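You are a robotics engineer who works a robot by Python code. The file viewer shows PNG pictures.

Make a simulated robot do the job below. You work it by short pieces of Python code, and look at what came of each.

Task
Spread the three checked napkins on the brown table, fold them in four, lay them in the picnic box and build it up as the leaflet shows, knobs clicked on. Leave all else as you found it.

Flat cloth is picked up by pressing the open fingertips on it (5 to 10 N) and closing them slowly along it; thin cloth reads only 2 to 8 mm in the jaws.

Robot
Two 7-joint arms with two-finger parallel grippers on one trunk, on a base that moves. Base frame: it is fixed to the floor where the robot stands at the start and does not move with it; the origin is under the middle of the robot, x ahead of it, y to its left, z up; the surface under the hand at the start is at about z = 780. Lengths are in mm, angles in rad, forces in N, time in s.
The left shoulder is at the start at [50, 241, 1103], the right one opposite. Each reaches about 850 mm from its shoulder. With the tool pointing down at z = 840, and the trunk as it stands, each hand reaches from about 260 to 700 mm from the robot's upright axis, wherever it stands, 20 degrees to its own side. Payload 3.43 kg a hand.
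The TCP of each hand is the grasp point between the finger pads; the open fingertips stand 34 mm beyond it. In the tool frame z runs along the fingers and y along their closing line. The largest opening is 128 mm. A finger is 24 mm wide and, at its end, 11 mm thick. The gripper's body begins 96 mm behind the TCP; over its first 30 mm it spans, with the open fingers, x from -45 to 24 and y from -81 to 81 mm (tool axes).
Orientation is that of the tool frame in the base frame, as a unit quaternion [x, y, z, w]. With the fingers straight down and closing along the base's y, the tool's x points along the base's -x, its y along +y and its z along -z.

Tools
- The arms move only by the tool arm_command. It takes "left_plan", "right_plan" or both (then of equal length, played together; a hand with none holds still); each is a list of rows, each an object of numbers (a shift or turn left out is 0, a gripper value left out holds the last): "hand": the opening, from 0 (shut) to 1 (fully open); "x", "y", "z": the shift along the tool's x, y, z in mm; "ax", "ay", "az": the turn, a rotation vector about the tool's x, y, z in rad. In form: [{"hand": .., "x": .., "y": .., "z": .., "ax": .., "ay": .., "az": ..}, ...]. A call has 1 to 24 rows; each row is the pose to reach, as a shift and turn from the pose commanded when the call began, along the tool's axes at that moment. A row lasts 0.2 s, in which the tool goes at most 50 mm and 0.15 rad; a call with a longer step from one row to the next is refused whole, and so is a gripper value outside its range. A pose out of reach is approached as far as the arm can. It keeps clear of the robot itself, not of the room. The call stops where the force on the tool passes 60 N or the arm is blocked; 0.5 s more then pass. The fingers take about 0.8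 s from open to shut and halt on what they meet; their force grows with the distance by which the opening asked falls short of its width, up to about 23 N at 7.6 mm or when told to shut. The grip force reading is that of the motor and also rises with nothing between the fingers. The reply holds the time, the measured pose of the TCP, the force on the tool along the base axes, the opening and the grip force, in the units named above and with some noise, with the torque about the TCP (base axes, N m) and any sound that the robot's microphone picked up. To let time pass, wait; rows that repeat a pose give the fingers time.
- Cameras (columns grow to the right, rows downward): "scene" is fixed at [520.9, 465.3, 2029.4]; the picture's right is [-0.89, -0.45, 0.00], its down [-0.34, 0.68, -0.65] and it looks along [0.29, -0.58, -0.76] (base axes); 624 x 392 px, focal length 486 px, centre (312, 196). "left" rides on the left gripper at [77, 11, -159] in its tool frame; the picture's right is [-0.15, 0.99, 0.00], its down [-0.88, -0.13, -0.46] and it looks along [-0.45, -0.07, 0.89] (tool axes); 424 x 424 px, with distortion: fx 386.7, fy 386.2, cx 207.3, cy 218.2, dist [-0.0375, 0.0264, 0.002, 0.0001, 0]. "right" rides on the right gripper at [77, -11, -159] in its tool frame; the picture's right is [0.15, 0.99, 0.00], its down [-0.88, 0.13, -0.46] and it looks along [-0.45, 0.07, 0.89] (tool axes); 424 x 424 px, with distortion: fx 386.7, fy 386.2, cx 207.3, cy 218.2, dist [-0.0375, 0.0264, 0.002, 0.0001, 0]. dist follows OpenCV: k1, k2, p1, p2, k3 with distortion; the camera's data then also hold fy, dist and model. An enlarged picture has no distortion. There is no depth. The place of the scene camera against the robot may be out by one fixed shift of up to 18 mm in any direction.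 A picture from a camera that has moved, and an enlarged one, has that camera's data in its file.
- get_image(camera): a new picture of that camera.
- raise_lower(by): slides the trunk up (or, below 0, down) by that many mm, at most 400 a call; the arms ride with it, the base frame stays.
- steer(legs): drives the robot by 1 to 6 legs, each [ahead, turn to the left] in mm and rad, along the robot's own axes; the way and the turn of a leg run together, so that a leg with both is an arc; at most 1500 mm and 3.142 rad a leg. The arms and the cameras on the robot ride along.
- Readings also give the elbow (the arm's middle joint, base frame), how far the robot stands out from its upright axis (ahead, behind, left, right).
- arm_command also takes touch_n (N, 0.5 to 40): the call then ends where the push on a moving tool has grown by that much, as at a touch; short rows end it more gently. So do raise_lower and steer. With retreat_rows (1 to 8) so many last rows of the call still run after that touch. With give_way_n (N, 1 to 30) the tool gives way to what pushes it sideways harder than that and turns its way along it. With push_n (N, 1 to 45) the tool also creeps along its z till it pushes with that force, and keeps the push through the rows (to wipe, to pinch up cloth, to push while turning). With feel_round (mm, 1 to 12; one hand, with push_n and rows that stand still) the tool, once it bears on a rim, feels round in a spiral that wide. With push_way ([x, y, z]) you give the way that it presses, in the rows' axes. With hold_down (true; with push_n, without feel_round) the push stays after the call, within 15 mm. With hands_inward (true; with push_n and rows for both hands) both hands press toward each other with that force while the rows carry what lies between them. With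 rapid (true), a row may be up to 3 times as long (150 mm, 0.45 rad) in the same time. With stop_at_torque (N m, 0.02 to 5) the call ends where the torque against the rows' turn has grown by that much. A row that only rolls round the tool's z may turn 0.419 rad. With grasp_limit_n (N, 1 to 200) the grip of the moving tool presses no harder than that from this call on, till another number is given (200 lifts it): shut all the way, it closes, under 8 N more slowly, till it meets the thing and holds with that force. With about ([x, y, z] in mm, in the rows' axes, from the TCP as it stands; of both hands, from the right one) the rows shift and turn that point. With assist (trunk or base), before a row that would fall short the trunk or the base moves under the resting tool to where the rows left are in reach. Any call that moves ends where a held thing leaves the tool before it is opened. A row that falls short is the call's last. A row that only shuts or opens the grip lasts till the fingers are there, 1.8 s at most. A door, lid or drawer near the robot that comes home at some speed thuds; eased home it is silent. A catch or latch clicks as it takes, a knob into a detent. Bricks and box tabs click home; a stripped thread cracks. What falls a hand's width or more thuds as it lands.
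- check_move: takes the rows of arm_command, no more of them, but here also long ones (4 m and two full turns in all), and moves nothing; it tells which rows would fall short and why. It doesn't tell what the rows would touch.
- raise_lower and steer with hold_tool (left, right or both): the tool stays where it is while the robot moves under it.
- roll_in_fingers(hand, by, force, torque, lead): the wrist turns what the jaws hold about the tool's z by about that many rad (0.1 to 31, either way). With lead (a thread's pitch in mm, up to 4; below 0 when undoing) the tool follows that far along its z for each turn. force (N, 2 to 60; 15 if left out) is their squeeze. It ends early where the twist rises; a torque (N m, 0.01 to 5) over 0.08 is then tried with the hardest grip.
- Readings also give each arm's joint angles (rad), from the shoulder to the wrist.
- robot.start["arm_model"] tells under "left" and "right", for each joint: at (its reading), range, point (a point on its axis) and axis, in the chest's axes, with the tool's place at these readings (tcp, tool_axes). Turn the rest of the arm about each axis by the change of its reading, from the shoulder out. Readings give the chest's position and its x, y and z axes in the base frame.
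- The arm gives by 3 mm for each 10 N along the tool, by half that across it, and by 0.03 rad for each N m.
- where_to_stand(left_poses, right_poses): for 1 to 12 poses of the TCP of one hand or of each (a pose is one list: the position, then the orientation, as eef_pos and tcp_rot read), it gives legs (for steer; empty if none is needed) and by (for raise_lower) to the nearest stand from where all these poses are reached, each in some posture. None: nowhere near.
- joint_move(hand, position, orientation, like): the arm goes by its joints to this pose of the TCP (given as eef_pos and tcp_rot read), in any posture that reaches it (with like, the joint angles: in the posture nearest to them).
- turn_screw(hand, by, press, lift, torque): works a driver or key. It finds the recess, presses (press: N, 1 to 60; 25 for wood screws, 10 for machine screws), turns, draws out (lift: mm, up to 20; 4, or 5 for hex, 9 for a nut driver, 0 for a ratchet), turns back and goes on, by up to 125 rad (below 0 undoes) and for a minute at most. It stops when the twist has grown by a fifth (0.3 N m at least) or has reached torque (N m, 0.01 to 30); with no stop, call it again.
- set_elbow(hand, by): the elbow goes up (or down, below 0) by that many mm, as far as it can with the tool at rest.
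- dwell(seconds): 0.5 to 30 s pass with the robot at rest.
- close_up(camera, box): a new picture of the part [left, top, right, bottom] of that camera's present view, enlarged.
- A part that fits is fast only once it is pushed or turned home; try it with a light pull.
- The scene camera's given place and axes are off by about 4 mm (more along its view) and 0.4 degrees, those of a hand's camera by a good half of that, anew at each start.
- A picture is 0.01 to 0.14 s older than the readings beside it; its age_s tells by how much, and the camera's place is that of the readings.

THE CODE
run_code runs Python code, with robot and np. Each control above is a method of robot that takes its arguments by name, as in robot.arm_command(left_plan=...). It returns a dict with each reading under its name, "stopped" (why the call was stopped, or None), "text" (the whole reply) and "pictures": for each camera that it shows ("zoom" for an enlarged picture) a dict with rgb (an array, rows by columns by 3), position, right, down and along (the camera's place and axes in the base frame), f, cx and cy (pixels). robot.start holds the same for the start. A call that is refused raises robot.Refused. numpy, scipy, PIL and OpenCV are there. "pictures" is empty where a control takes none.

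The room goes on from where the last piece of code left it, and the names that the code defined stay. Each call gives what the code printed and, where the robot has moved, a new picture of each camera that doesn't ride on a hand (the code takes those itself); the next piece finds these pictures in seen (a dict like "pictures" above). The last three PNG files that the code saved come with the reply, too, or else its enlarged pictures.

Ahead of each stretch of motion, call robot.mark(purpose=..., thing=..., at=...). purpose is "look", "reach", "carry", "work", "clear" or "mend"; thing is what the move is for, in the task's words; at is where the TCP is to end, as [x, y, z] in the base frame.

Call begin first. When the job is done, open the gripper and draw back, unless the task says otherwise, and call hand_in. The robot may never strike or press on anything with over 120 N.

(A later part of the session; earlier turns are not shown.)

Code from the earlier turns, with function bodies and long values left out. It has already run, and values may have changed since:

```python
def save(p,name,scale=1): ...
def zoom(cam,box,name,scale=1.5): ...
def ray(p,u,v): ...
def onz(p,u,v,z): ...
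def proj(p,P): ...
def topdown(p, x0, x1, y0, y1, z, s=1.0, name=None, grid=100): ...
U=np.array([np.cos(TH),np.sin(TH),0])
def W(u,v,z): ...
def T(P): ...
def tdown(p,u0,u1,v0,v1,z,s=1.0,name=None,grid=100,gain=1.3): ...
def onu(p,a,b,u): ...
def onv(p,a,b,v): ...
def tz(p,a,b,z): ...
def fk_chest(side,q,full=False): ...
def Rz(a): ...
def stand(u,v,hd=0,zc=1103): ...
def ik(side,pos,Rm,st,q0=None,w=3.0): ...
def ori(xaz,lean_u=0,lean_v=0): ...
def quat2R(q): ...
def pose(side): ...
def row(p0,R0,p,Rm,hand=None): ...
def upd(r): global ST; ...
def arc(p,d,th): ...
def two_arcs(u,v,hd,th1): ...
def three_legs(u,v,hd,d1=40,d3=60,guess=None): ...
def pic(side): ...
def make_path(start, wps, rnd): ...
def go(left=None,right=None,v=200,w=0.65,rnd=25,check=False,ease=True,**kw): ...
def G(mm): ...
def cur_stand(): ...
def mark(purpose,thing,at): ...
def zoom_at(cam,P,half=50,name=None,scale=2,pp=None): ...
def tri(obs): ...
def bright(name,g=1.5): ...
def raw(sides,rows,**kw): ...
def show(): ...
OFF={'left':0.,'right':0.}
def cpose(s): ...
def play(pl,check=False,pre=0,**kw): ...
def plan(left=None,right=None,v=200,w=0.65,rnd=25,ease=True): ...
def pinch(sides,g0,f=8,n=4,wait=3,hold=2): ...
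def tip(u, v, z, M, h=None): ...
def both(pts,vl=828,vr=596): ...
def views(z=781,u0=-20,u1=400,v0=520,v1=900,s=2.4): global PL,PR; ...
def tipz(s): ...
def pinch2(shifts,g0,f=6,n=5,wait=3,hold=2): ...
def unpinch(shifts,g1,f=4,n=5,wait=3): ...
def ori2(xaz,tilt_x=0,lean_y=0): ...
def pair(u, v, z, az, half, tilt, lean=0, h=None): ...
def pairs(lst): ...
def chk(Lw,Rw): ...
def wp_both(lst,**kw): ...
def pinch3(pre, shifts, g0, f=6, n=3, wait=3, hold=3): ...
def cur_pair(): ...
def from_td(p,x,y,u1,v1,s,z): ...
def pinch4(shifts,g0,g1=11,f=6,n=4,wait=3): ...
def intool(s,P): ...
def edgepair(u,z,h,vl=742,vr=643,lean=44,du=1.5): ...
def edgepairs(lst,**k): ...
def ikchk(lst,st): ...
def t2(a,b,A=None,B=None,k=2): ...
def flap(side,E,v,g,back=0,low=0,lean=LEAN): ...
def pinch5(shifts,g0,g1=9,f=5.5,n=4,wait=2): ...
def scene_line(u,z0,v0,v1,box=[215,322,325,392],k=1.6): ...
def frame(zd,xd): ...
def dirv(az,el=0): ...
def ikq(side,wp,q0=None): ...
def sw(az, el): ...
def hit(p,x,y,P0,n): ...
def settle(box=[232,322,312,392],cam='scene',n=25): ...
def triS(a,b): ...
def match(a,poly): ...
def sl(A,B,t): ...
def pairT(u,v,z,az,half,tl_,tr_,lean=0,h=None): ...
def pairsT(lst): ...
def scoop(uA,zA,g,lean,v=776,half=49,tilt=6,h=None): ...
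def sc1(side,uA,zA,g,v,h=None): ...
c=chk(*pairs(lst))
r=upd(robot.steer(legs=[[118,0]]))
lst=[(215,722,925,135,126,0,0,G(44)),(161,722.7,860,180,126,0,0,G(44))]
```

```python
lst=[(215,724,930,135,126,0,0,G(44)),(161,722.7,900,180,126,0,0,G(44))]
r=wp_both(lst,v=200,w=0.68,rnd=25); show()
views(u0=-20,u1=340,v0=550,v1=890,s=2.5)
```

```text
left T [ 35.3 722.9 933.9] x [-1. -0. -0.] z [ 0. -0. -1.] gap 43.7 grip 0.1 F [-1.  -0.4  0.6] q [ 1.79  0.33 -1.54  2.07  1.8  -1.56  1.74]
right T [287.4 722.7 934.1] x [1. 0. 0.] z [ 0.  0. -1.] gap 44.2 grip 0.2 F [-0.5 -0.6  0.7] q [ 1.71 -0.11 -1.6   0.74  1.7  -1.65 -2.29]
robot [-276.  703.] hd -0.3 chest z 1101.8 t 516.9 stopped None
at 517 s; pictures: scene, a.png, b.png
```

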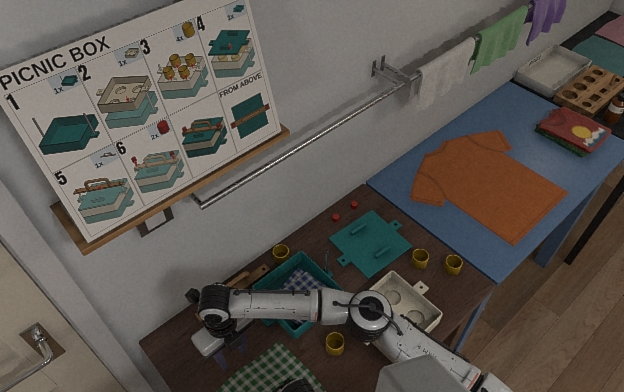

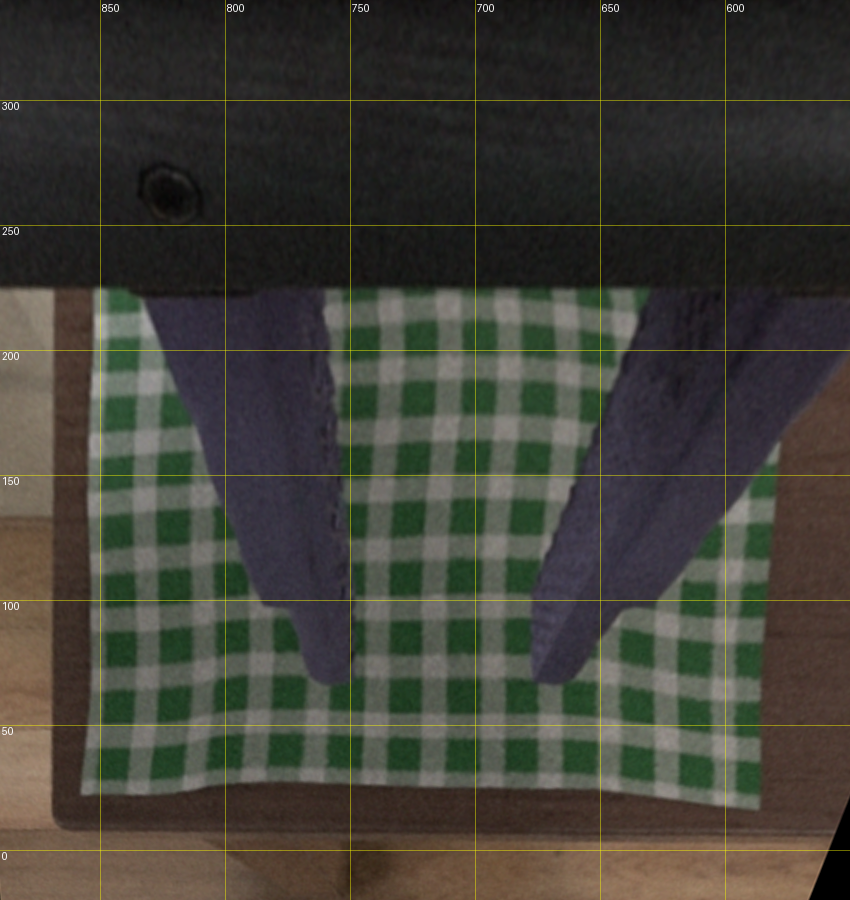

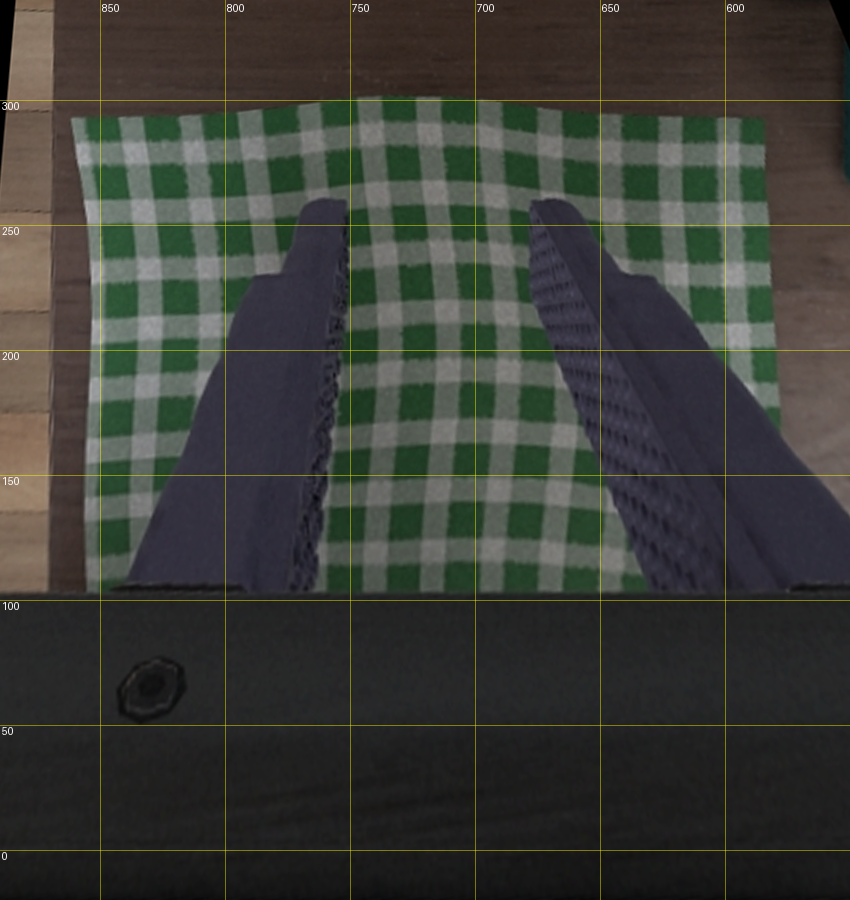

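```python
mark('reach','green napkin',W(163.5,723.3,817))
r=wp_both([(163.5,723.3,825,180,124.5,0,0,G(44)),(163.5,723.3,784,180,124.5,0,0,G(44))],v=[180,100],rnd=15)
mark('work','green napkin',W(163.5,723.3,816))
r=pinch5({'left':-0.8*U,'right':0.8*U},44,f=6,wait=3)
show()
PL=pic('left'); PR=pic('right')
tdown(PL,0,120,580,870,781,3,'a.png',50,2.0); tdown(PR,200,320,580,870,781,3,'b.png',50,2.2)
```

```text
{'left': (12.4, 6.3, np.float64(781.4)), 'right': (8.8, 5.2, np.float64(781.7))}
left T [ 38.2 722.9 815.4] x [-1.  0. -0.] z [ 0.  0. -1.] gap 2.0 grip 22.8 F [-0.3 -0.1  4.6] q [ 1.59  0.31 -1.77  2.07  1.49 -1.4   1.76]
right T [289.3 723.7 815.8] x [1. 0. 0.] z [ 0. -0. -1.] gap 2.2 grip 11.5 F [-0.7 -0.9  1.6] q [ 1.52 -0.12 -1.69  0.74  1.62 -1.45 -2.29]
robot [-276.  703.] hd -0.3 chest z 1103.2 t 527.2 stopped None
at 527 s; pictures: scene, a.png, b.png
```

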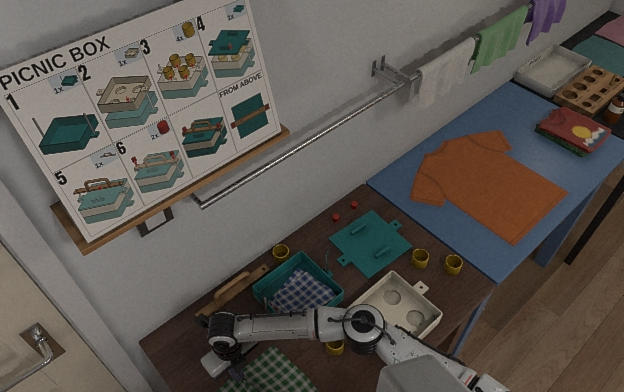

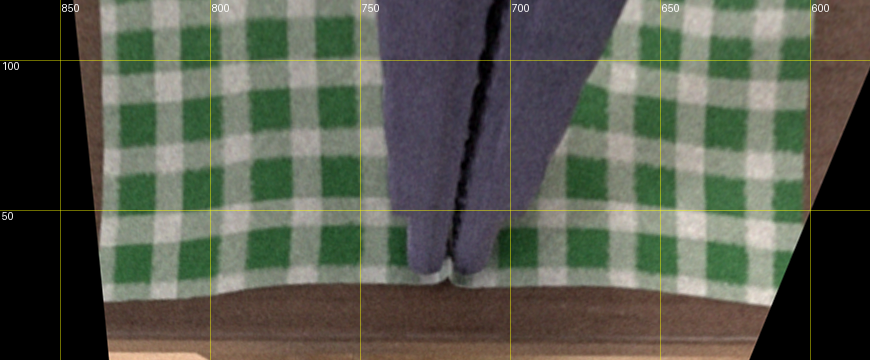

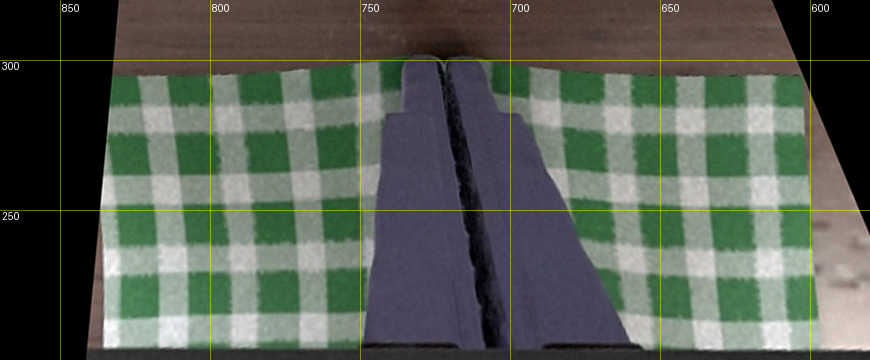

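```python
mark('work','green napkin',W(210,717,960))
r=wp_both([(163.7,723.3,812,180,125.8,0,0,0),(163.7,723.3,880,180,127.3,0,0,0),(163.7,722,935,180,128,0,0,0)],v=[70,140,140],rnd=20); show()
r=upd(robot.steer(legs=[[-122,0]])); print(r['stopped']); show()
lst=[(130,719,935,135,128,0,3,0),(212,717,930,90,128.2,0,10,0)]
c=chk(*pairs(lst)); print(c)
if 'every row' in c:
    r=wp_both(lst,v=160,w=0.6,rnd=25); show()
    settle(n=4)
    scene_line(212,929,580,853)
    za=zoom('left',[150,70,270,190],'a.png',1.2); zb=zoom('right',[155,80,275,200],'b.png',1.2); bright('b.png',2)
```

```text
left T [ 36.3 722.7 968.9] x [-1.  0.  0.] z [-0.  0. -1.] gap 2.0 grip 22.9 F [ 0.4  0.  -1.3] q [ 1.84  0.33 -1.48  2.02  1.89 -1.62  1.72]
right T [291.5 721.5 968.6] x [ 1.  0. -0.] z [-0.    0.01 -1.  ] gap 2.2 grip 10.9 F [-1.9 -0.2  0.6] q [ 1.77 -0.15 -1.57  0.64  1.72 -1.71 -2.35]
robot [-276.  703.] hd -0.3 chest z 1101.5 t 529.5 stopped None
None
left T [-86.6 723.2 968.8] x [-1.  0.  0.] z [-0.  0. -1.] gap 2.0 grip 22.9 F [ 0.6 -0.8 -0.5] q [ 1.84  0.33 -1.48  2.02  1.89 -1.62  1.72]
right T [168.7 721.  968.9] x [ 1. -0. -0.] z [-0.  0. -1.] gap 2.2 grip 10.5 F [-0.8  0.4  0.8] q [ 1.77 -0.15 -1.57  0.64  1.72 -1.71 -2.35]
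robot [-397.  704.] hd -0.5 chest z 1101.5 t 531.0 stopped None
every row is in reach
left T [205.7 844.5 963.1] x [-0.    1.    0.01] z [ 0.17  0.01 -0.98] gap 2.0 grip 22.4 F [-0.2 -2.  -0.2] q [ 1.72  0.39 -1.51  1.17  1.52 -1.61 -0.79]
right T [206.4 588.8 963.5] x [-0. -1. -0.] z [ 0.17  0.   -0.99] gap 2.2 grip 10.1 F [-0.8  0.3 -1.2] q [ 1.79  0.29 -1.64  1.09  1.64 -1.54 -0.78]
robot [-398.  704.] hd -0.5 chest z 1100.9 t 534.6 stopped None
settled after 3
at 536 s; pictures: scene, c.png, a.png, b.png
```

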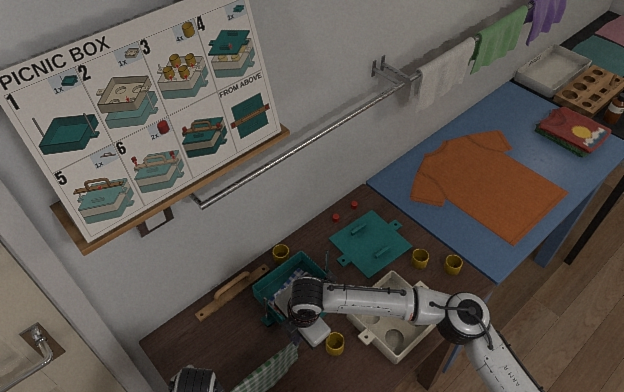

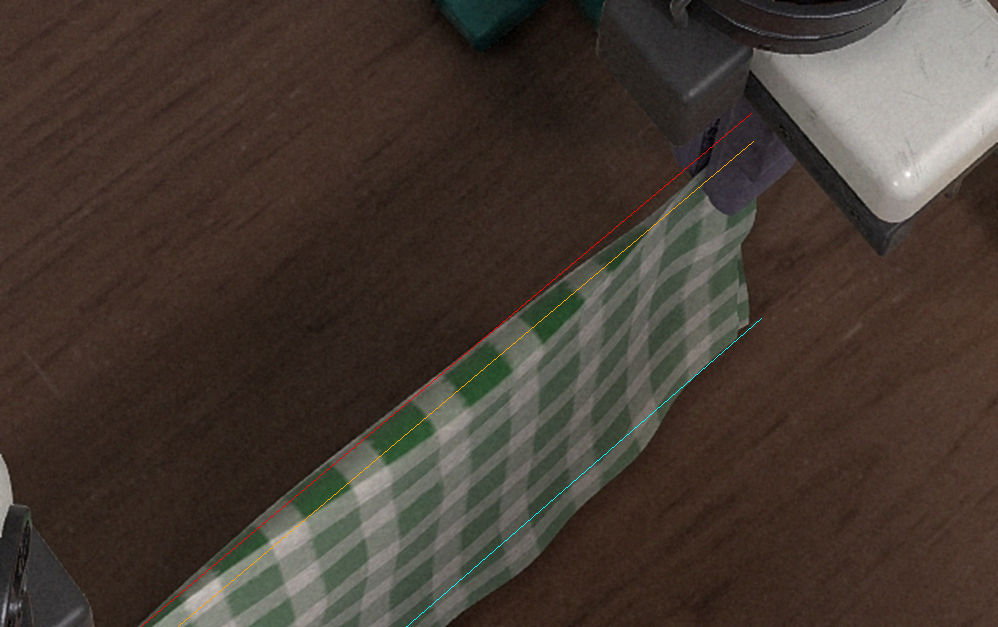

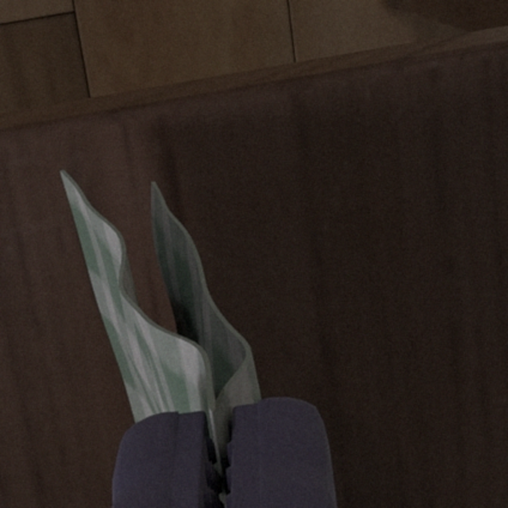

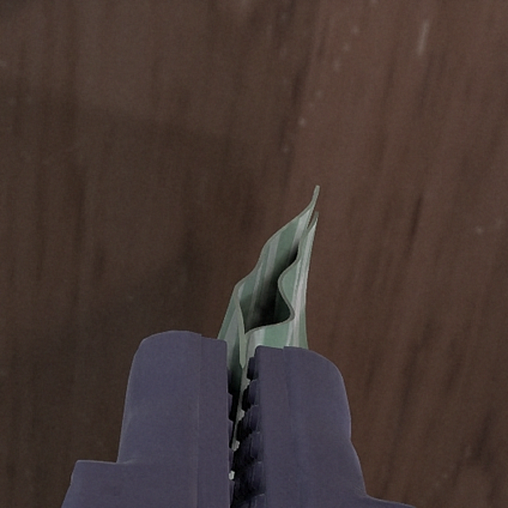

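```python
mark('work','green napkin',W(26,717,823))
hh=128.6
r=wp_both([(205,717,908,90,hh,0,13,0),(150,717,890,90,hh,0,17,0),(100,717,858,90,hh,0,22,0),(62,717,816,90,hh,0,28,0),(42,717,794,90,hh,0,30,0)],v=[70,130,130,130,90],rnd=12)
show()
lst=[(39,717,797,90,hh,0,30,G(20)),(22,717,814,90,hh,0,30,G(30)),(20,717,850,88,124,0,18,G(44)),(55,717,905,60,100,2,5,G(50)),(85,717,925,30,78,3,0,G(50)),(97,717,925,2,62,3,0,G(50))]
c=chk(*pairs(lst)); print(c)
if 'every row' in c and not r['stopped']:
    mark('clear','green napkin',W(20,717,880))
    r=wp_both(lst[:3],v=[40,90,160],rnd=12)
    mark('reach','green napkin',W(97,717,959))
    r=wp_both(lst[3:],v=220,w=0.7,rnd=25)
    show(); views(u0=-30,u1=250,v0=540,v1=890,s=2.6)
```

```text
left T [ 25.6 845.5 823.4] x [ 0.    1.   -0.01] z [ 0.5  -0.01 -0.87] gap 2.0 grip 23.2 F [-1.2 -2.8  0.4] q [ 1.44  0.78 -1.73  2.31  0.81 -1.45  0.05]
right T [ 25.5 588.7 822.4] x [ 0. -1. -0.] z [ 0.5   0.   -0.86] gap 2.2 grip 10.0 F [-0.4 -0.4 -2.2] q [ 1.62  0.6  -1.91  2.25  0.87 -1.38  0.21]
robot [-398.  704.] hd -0.5 chest z 1102.3 t 539.1 stopped None
every row is in reach
left T [160.7 719.  958.9] x [ 1.    0.03 -0.05] z [-0.05  0.   -1.  ] gap 50.0 grip 0.0 F [-0.7 -1.5 -1.3] q [ 1.71  0.01 -1.49  0.83  1.66 -1.76 -2.27]
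right T [ 33.2 715.2 959.3] x [-1.   -0.03 -0.05] z [ 0.05  0.01 -1.  ] gap 49.9 grip 0.0 F [-0.9 -0.7 -0.5] q [ 1.86  0.18 -1.62  1.57  1.81 -1.55  1.34]
robot [-398.  704.] hd -0.5 chest z 1102.2 t 544.3 stopped None
at 544 s; pictures: scene, a.png, b.png
```

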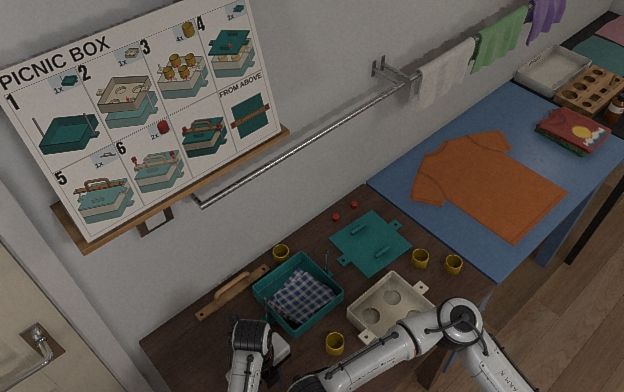

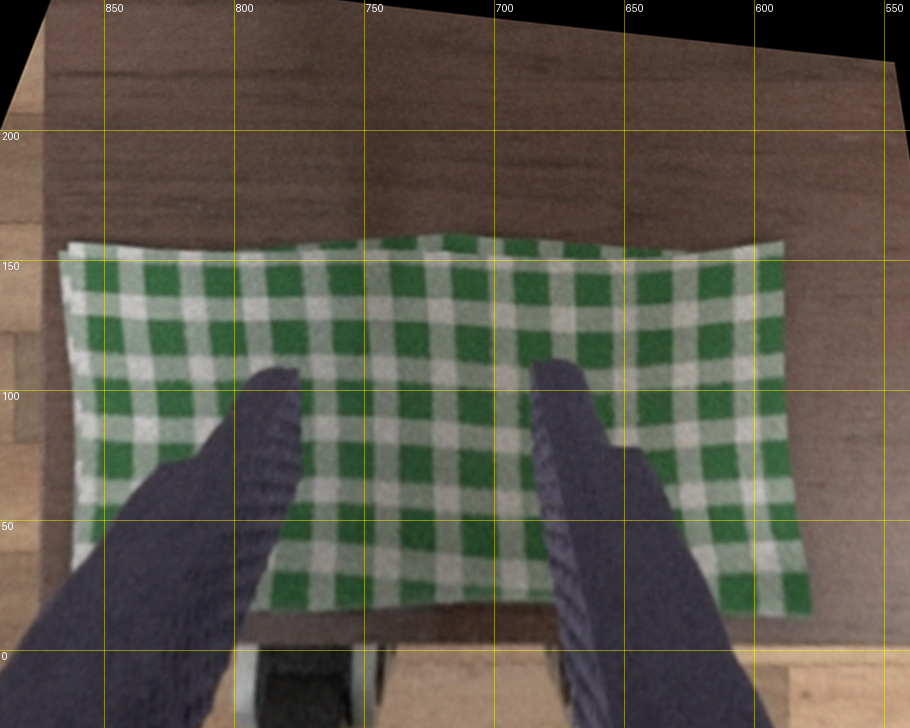

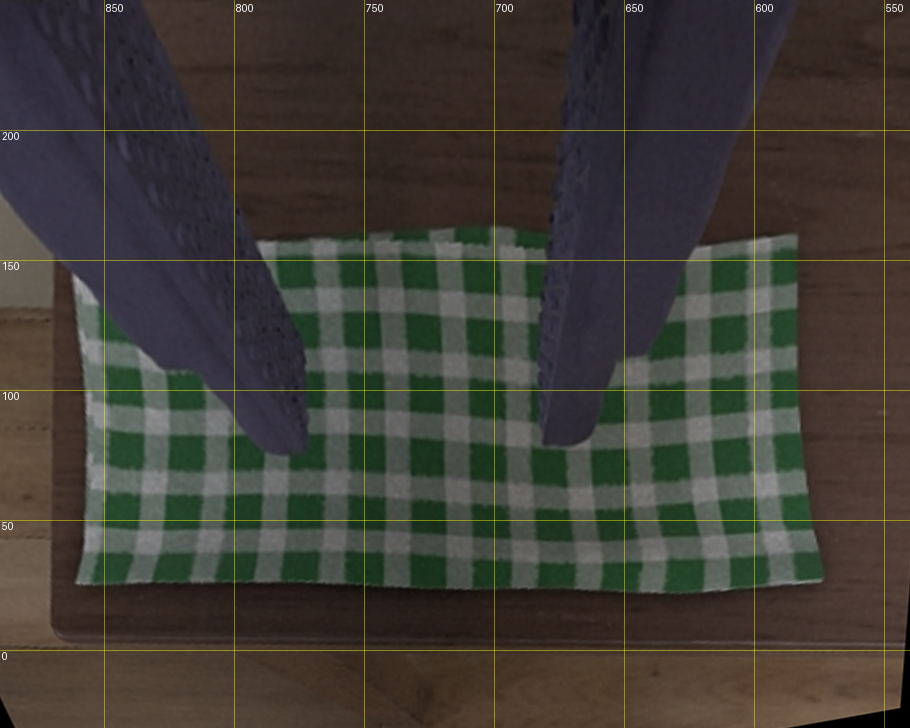

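```python
lst=[(92.5,721.7,835,2.7,58.5,0.5,3.5,0,G(48)),(92.5,721.7,786,2.7,58.5,0.5,3.5,0,G(48))]
c=chk(*pairsT(lst)); print(c)
if 'every row' in c:
    mark('reach','green napkin',W(92.5,721.7,820))
    r=go(*pairsT(lst),v=[180,90],rnd=15)
    mark('work','green napkin',W(92.5,721.7,817))
    r=pinch5({'left':0.8*U,'right':-0.8*U},48,g1=9,f=7,n=5,wait=3)
    show()
    PL=pic('left'); PR=pic('right')
    tdown(PL,-10,210,560,880,782,3,'a.png',50,1.8); tdown(PR,-10,210,560,880,782,3,'b.png',50,2.2)
    za=zoom('left',[150,110,270,230],'c.png',1.6); bright('c.png',2.2)
```

```text
every row is in reach
{'left': (8.9, 6.4, np.float64(782.7)), 'right': (8.5, 6.7, np.float64(782.1))}
left T [152.  723.5 816.8] x [ 1.    0.05 -0.01] z [-0.01 -0.01 -1.  ] gap 2.3 grip 10.5 F [ 1.7 -0.6  4. ] q [ 1.48  0.11 -1.59  1.04  1.52 -1.5  -2.16]
right T [ 32.4 719.  816. ] x [-1.   -0.04 -0.06] z [ 0.06  0.   -1.  ] gap 3.2 grip 14.5 F [ 0.2 -0.5  5.2] q [ 1.64  0.15 -1.8   1.6   1.57 -1.33  1.4 ]
robot [-398.  704.] hd -0.5 chest z 1101.6 t 556.7 stopped None
at 557 s; pictures: scene, a.png, b.png, c.png
```

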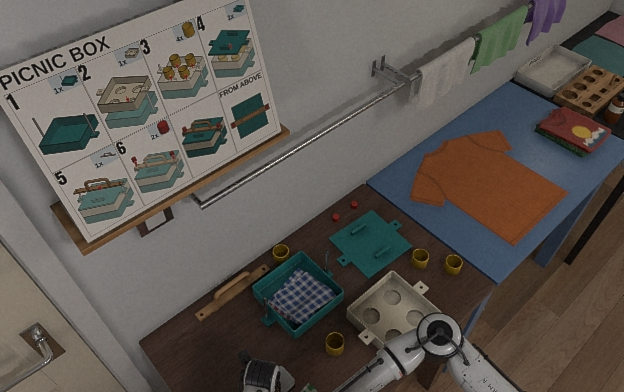

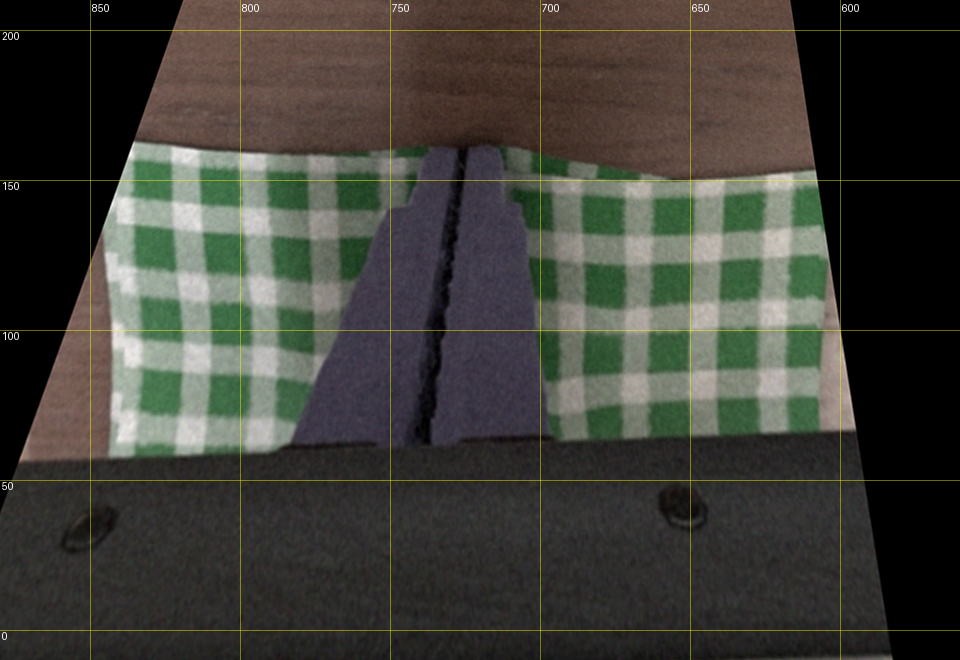

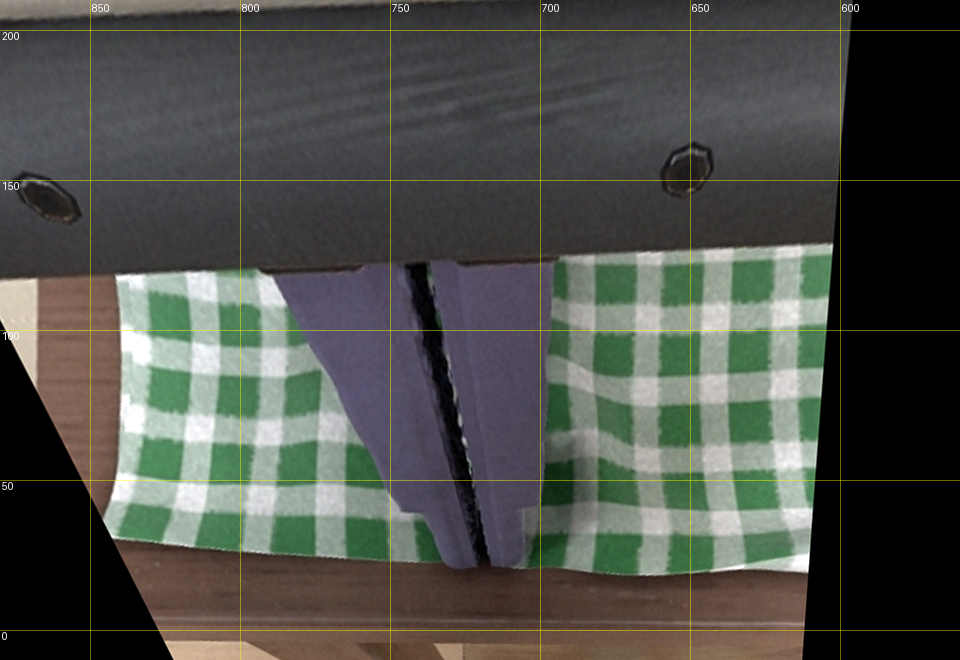

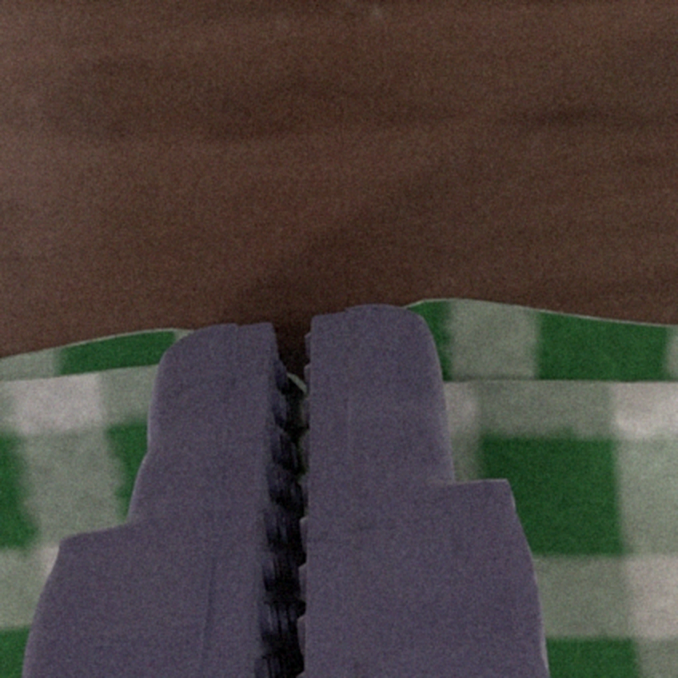

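```python
r=raw(['left'],[{'hand':G(8.5)},{'hand':0.},{'hand':0.}])
show()
za=zoom('left',[150,110,270,230],'c.png',1.6); bright('c.png',2.2)
```

```text
left T [152.3 722.9 816.9] x [ 1.    0.05 -0.01] z [-0.01 -0.   -1.  ] gap 2.2 grip 12.0 F [1.2 0.5 0. ] q [ 1.48  0.1  -1.59  1.03  1.52 -1.51 -2.16]
right T [ 32.4 719.  816. ] x [-1.   -0.05 -0.06] z [ 0.06  0.   -1.  ] gap 3.2 grip 14.5 F [ 0.1 -0.6  4.8] q [ 1.64  0.15 -1.8   1.6   1.57 -1.33  1.4 ]
robot [-398.  704.] hd -0.5 chest z 1101.7 t 563.1 stopped None
at 563 s; pictures: scene, c.png
```

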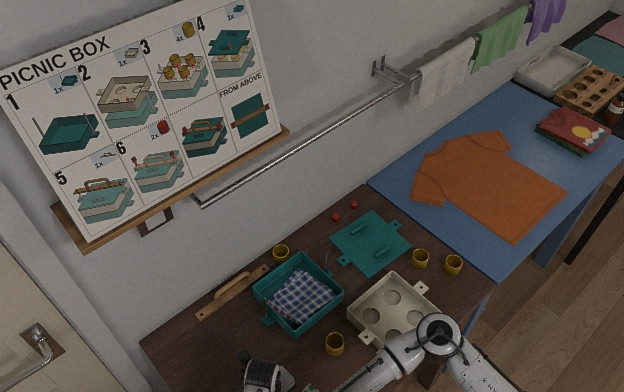

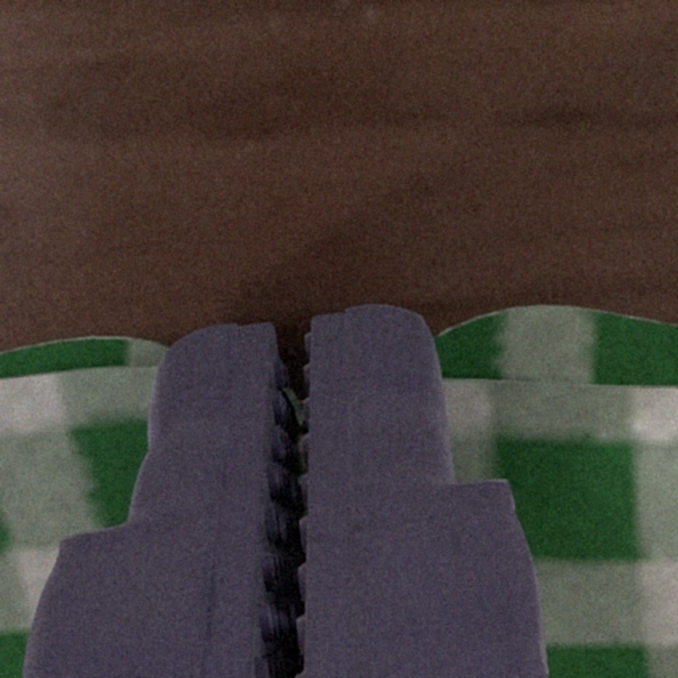

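```python
OFF['left']=0.6; OFF['right']=1.6
c_,az_,hf=cur_pair(); print(c_,az_,hf)
mark('work','green napkin',W(92,722,959))
r=go(*pairsT([(c_[0],c_[1],828,az_,hf,0.5,3.5,0,0)]),v=60)
show()
PL=pic('left'); PR=pic('right'); save(PR,'b.png',2); bright('b.png',2.0)
za=zoom('left',[40,90,380,330],'a.png',2.2); bright('a.png',2)
zc=zoom('left',[150,110,270,230],'c.png',1.6); bright('c.png',2.2)
```

```text
[ 93.23 720.94 782.48] 1.7611648195662133 58.73884792129013
left T [151.4 723.3 858.8] x [ 1.    0.03 -0.  ] z [-0.  0. -1.] gap 2.2 grip 12.1 F [ 1.6 -2.3 -2. ] q [ 1.54  0.12 -1.55  1.06  1.54 -1.58 -2.16]
right T [ 31.8 718.9 860. ] x [-1.   -0.03 -0.07] z [ 0.07 -0.   -1.  ] gap 3.1 grip 14.3 F [ 0.  -0.6 -1.1] q [ 1.7   0.16 -1.74  1.62  1.63 -1.41  1.41]
robot [-398.  704.] hd -0.5 chest z 1101.7 t 565.4 stopped None
at 565 s; pictures: scene, b.png, a.png, c.png
```

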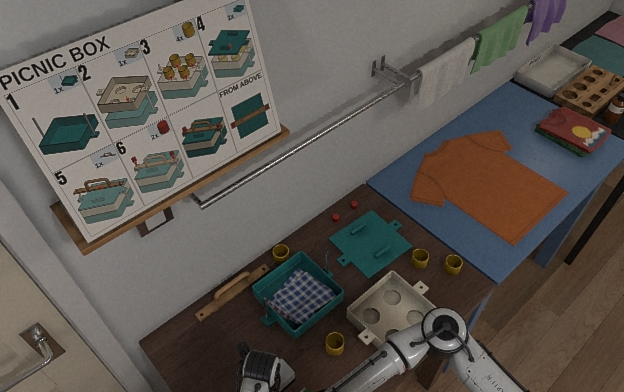

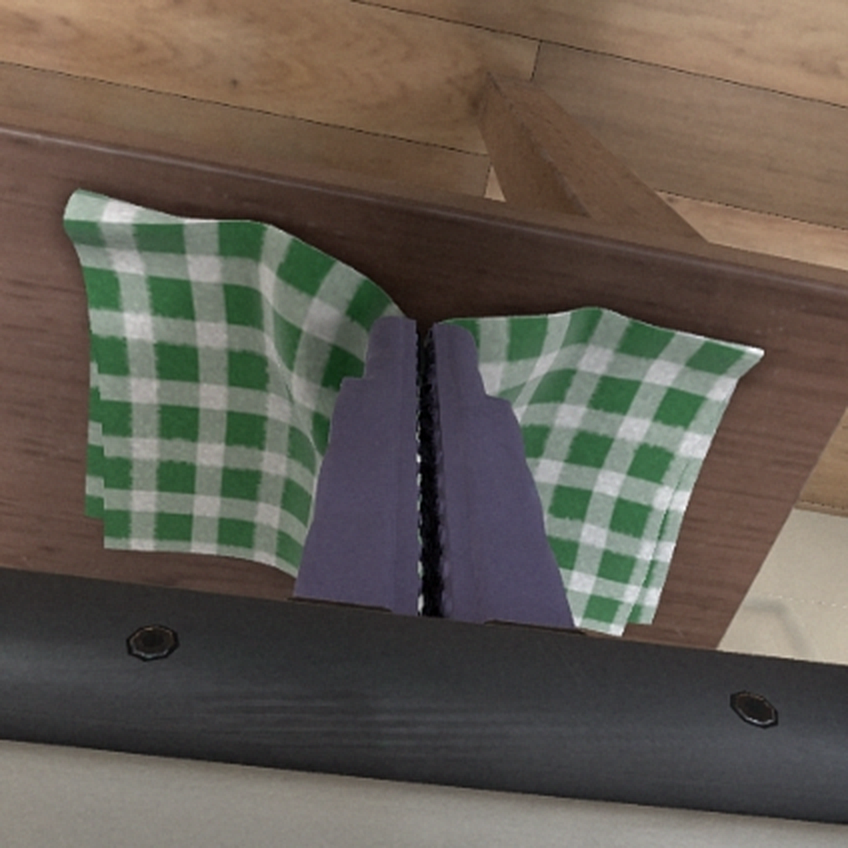

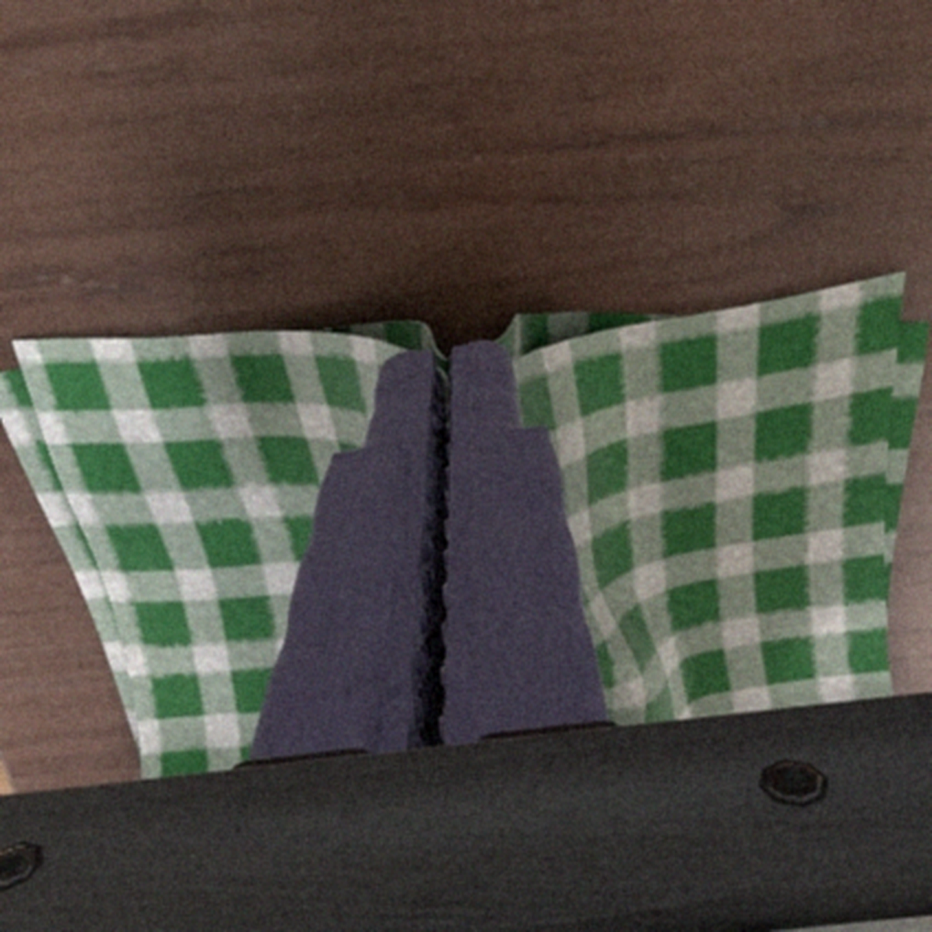

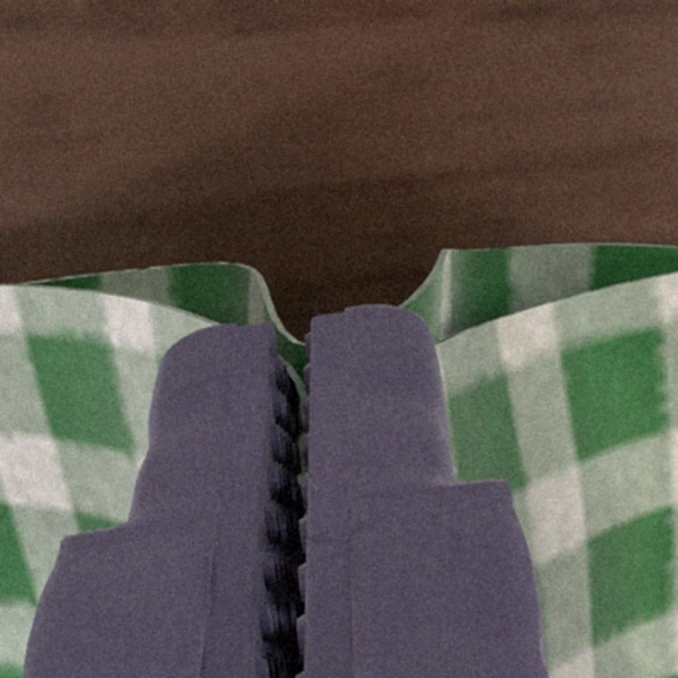

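```python
mark('mend','green napkin',W(143,723,820))
pl_,Rl=pose('left'); pr,Rr=pose('right')
Lw=[tip(146,723,805,Rl,0),tip(142,723,787,Rl,0),tip(142,723,787.5,Rl,G(34))]
Rw=[tip(34.5,719,805,Rr,0),tip(34.5,719,784.5,Rr,0),tip(34.5,719,784.5,Rr,0)]
c=chk(Lw,Rw); print(c)
r=go(Lw,Rw,v=[60,45,1.0],rnd=3); show()
PL=pic('left'); tdown(PL,60,210,560,880,782,3,'b.png',50,1.8)
za=zoom('left',[110,90,310,290],'a.png',2); bright('a.png',2.2)
```

```text
every row is in reach
left T [142.2 723.4 821.4] x [ 1.    0.03 -0.01] z [-0.01  0.01 -1.  ] gap 34.3 grip 0.1 F [ 0.  -1.2  0.5] q [ 1.48  0.13 -1.57  1.1   1.5  -1.53 -2.13]
right T [ 32.3 718.8 819.7] x [-1.   -0.03 -0.07] z [ 0.07 -0.   -1.  ] gap 3.4 grip 14.6 F [-1.2  1.   3.3] q [ 1.64  0.15 -1.8   1.6   1.57 -1.34  1.42]
robot [-398.  704.] hd -0.5 chest z 1102.0 t 567.3 stopped None
at 567 s; pictures: scene, b.png, a.png
```

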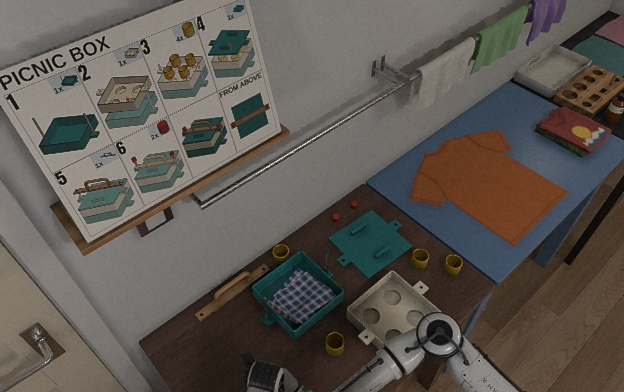

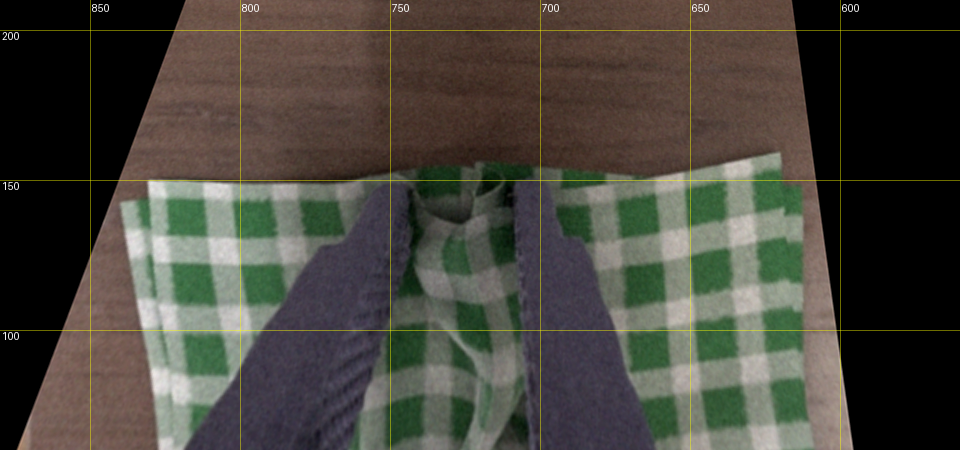

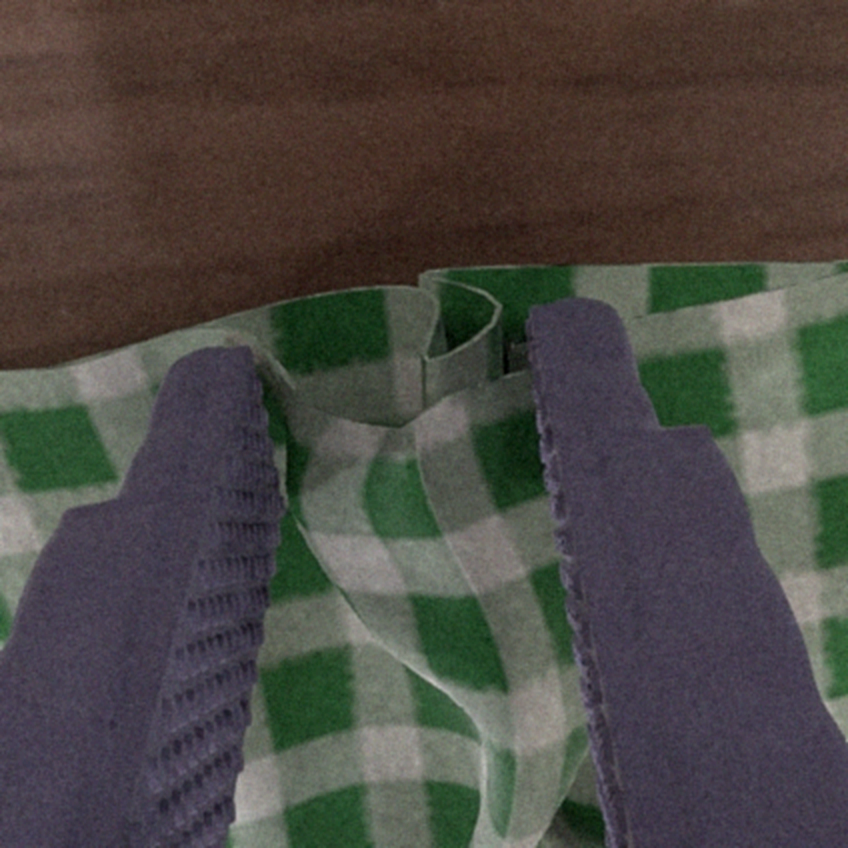

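```python
Lw=[tip(153,724,788,Rl,G(30)),tip(154,724,785,Rl,G(27))]
r=go(Lw,None,v=[35,20],rnd=2)
mark('work','green napkin',W(154,724,816))
r=pinch5({'left':0.6*U},27,g1=9,f=6,n=3,wait=3)
show()
PL=pic('left'); tdown(PL,60,210,560,880,782,3,'b.png',50,1.8)
zc=zoom('left',[150,110,270,230],'c.png',1.6); bright('c.png',2.2)
```

```text
{'left': (10.2, 6.7, np.float64(784.1))}
left T [154.4 723.4 818.4] x [ 1.    0.03 -0.  ] z [-0.   -0.01 -1.  ] gap 2.5 grip 5.1 F [-1.2 -2.3  4.8] q [ 1.47  0.11 -1.56  1.03  1.49 -1.52 -2.18]
right T [ 31.8 718.8 819.8] x [-1.   -0.03 -0.07] z [ 0.07 -0.   -1.  ] gap 3.4 grip 14.9 F [-1.   0.6  3.2] q [ 1.64  0.14 -1.8   1.6   1.57 -1.34  1.42]
robot [-397.  703.] hd -0.5 chest z 1102.0 t 575.2 stopped None
at 575 s; pictures: scene, b.png, c.png
```

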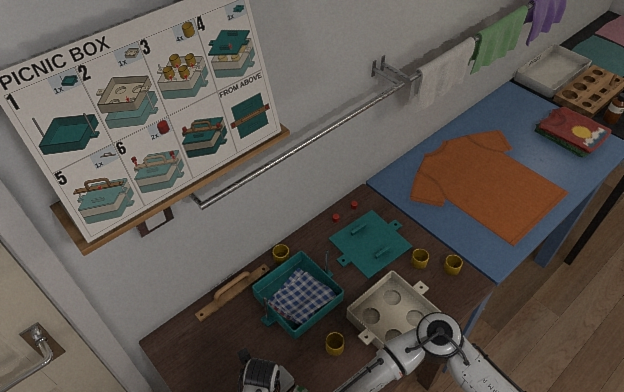

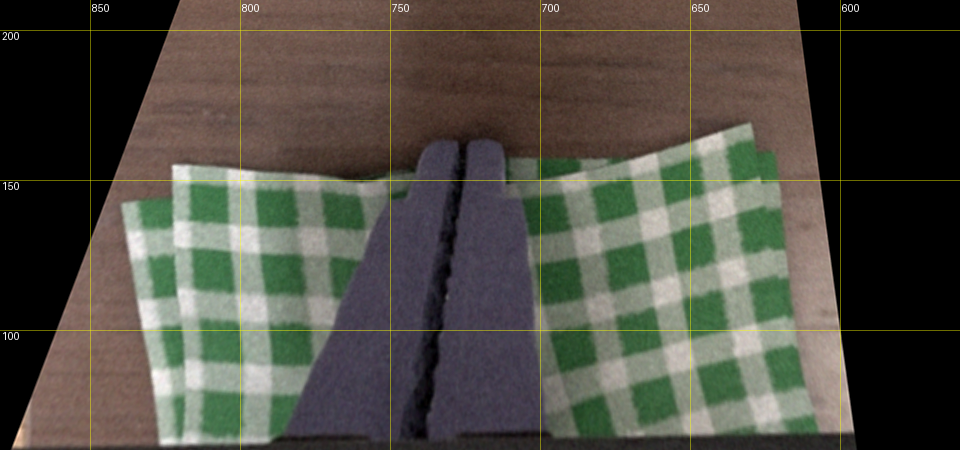

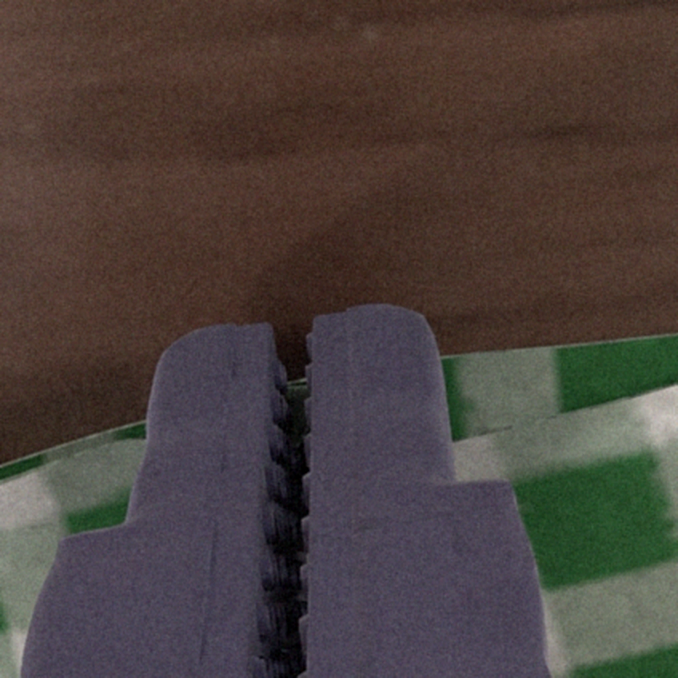

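```python
OFF['left']=1.6; OFF['right']=1.0
mark('mend','green napkin',W(88,722,900))
pl_,Rl=pose('left'); pr,Rr=pose('right')
Lw=[tip(154,723.5,788,Rl,G(10)),tip(154,723.5,792,Rl,G(30)),tip(153,724,840,Rl,G(40))]
Rw=[tip(34,719,788,Rr,G(10)),tip(34,719,792,Rr,G(30)),tip(34,719,840,Rr,G(40))]
lst=[(90,722,865,45,72,3,0,G(70)),(88,722,865,90,84,0,0,G(84))]
L2,R2=pairs(lst)
c=chk(Lw+L2,Rw+R2); print(c)
if 'every row' in c:
    r=go(Lw+L2,Rw+R2,v=[20,14,120,180,180],w=0.68,rnd=8); show()
    views(z=783,u0=-10,u1=210,v0=560,v1=880,s=3)
```

```text
every row is in reach
left T [ 88.4 806.4 898.9] x [-0.  1.  0.] z [ 0.01  0.   -1.  ] gap 82.9 grip 0.0 F [-0.2 -1.7 -1.1] q [ 1.58  0.48 -1.48  1.58  1.57 -1.67 -0.46]
right T [ 89.  638.2 898.7] x [ 0. -1. -0.] z [-0.01  0.   -1.  ] gap 83.8 grip 0.1 F [ 0.1 -0.9 -0.8] q [ 1.69  0.33 -1.63  1.48  1.69 -1.56 -0.44]
robot [-397.  703.] hd -0.5 chest z 1101.9 t 579.4 stopped None
at 579 s; pictures: scene, a.png, b.png
```

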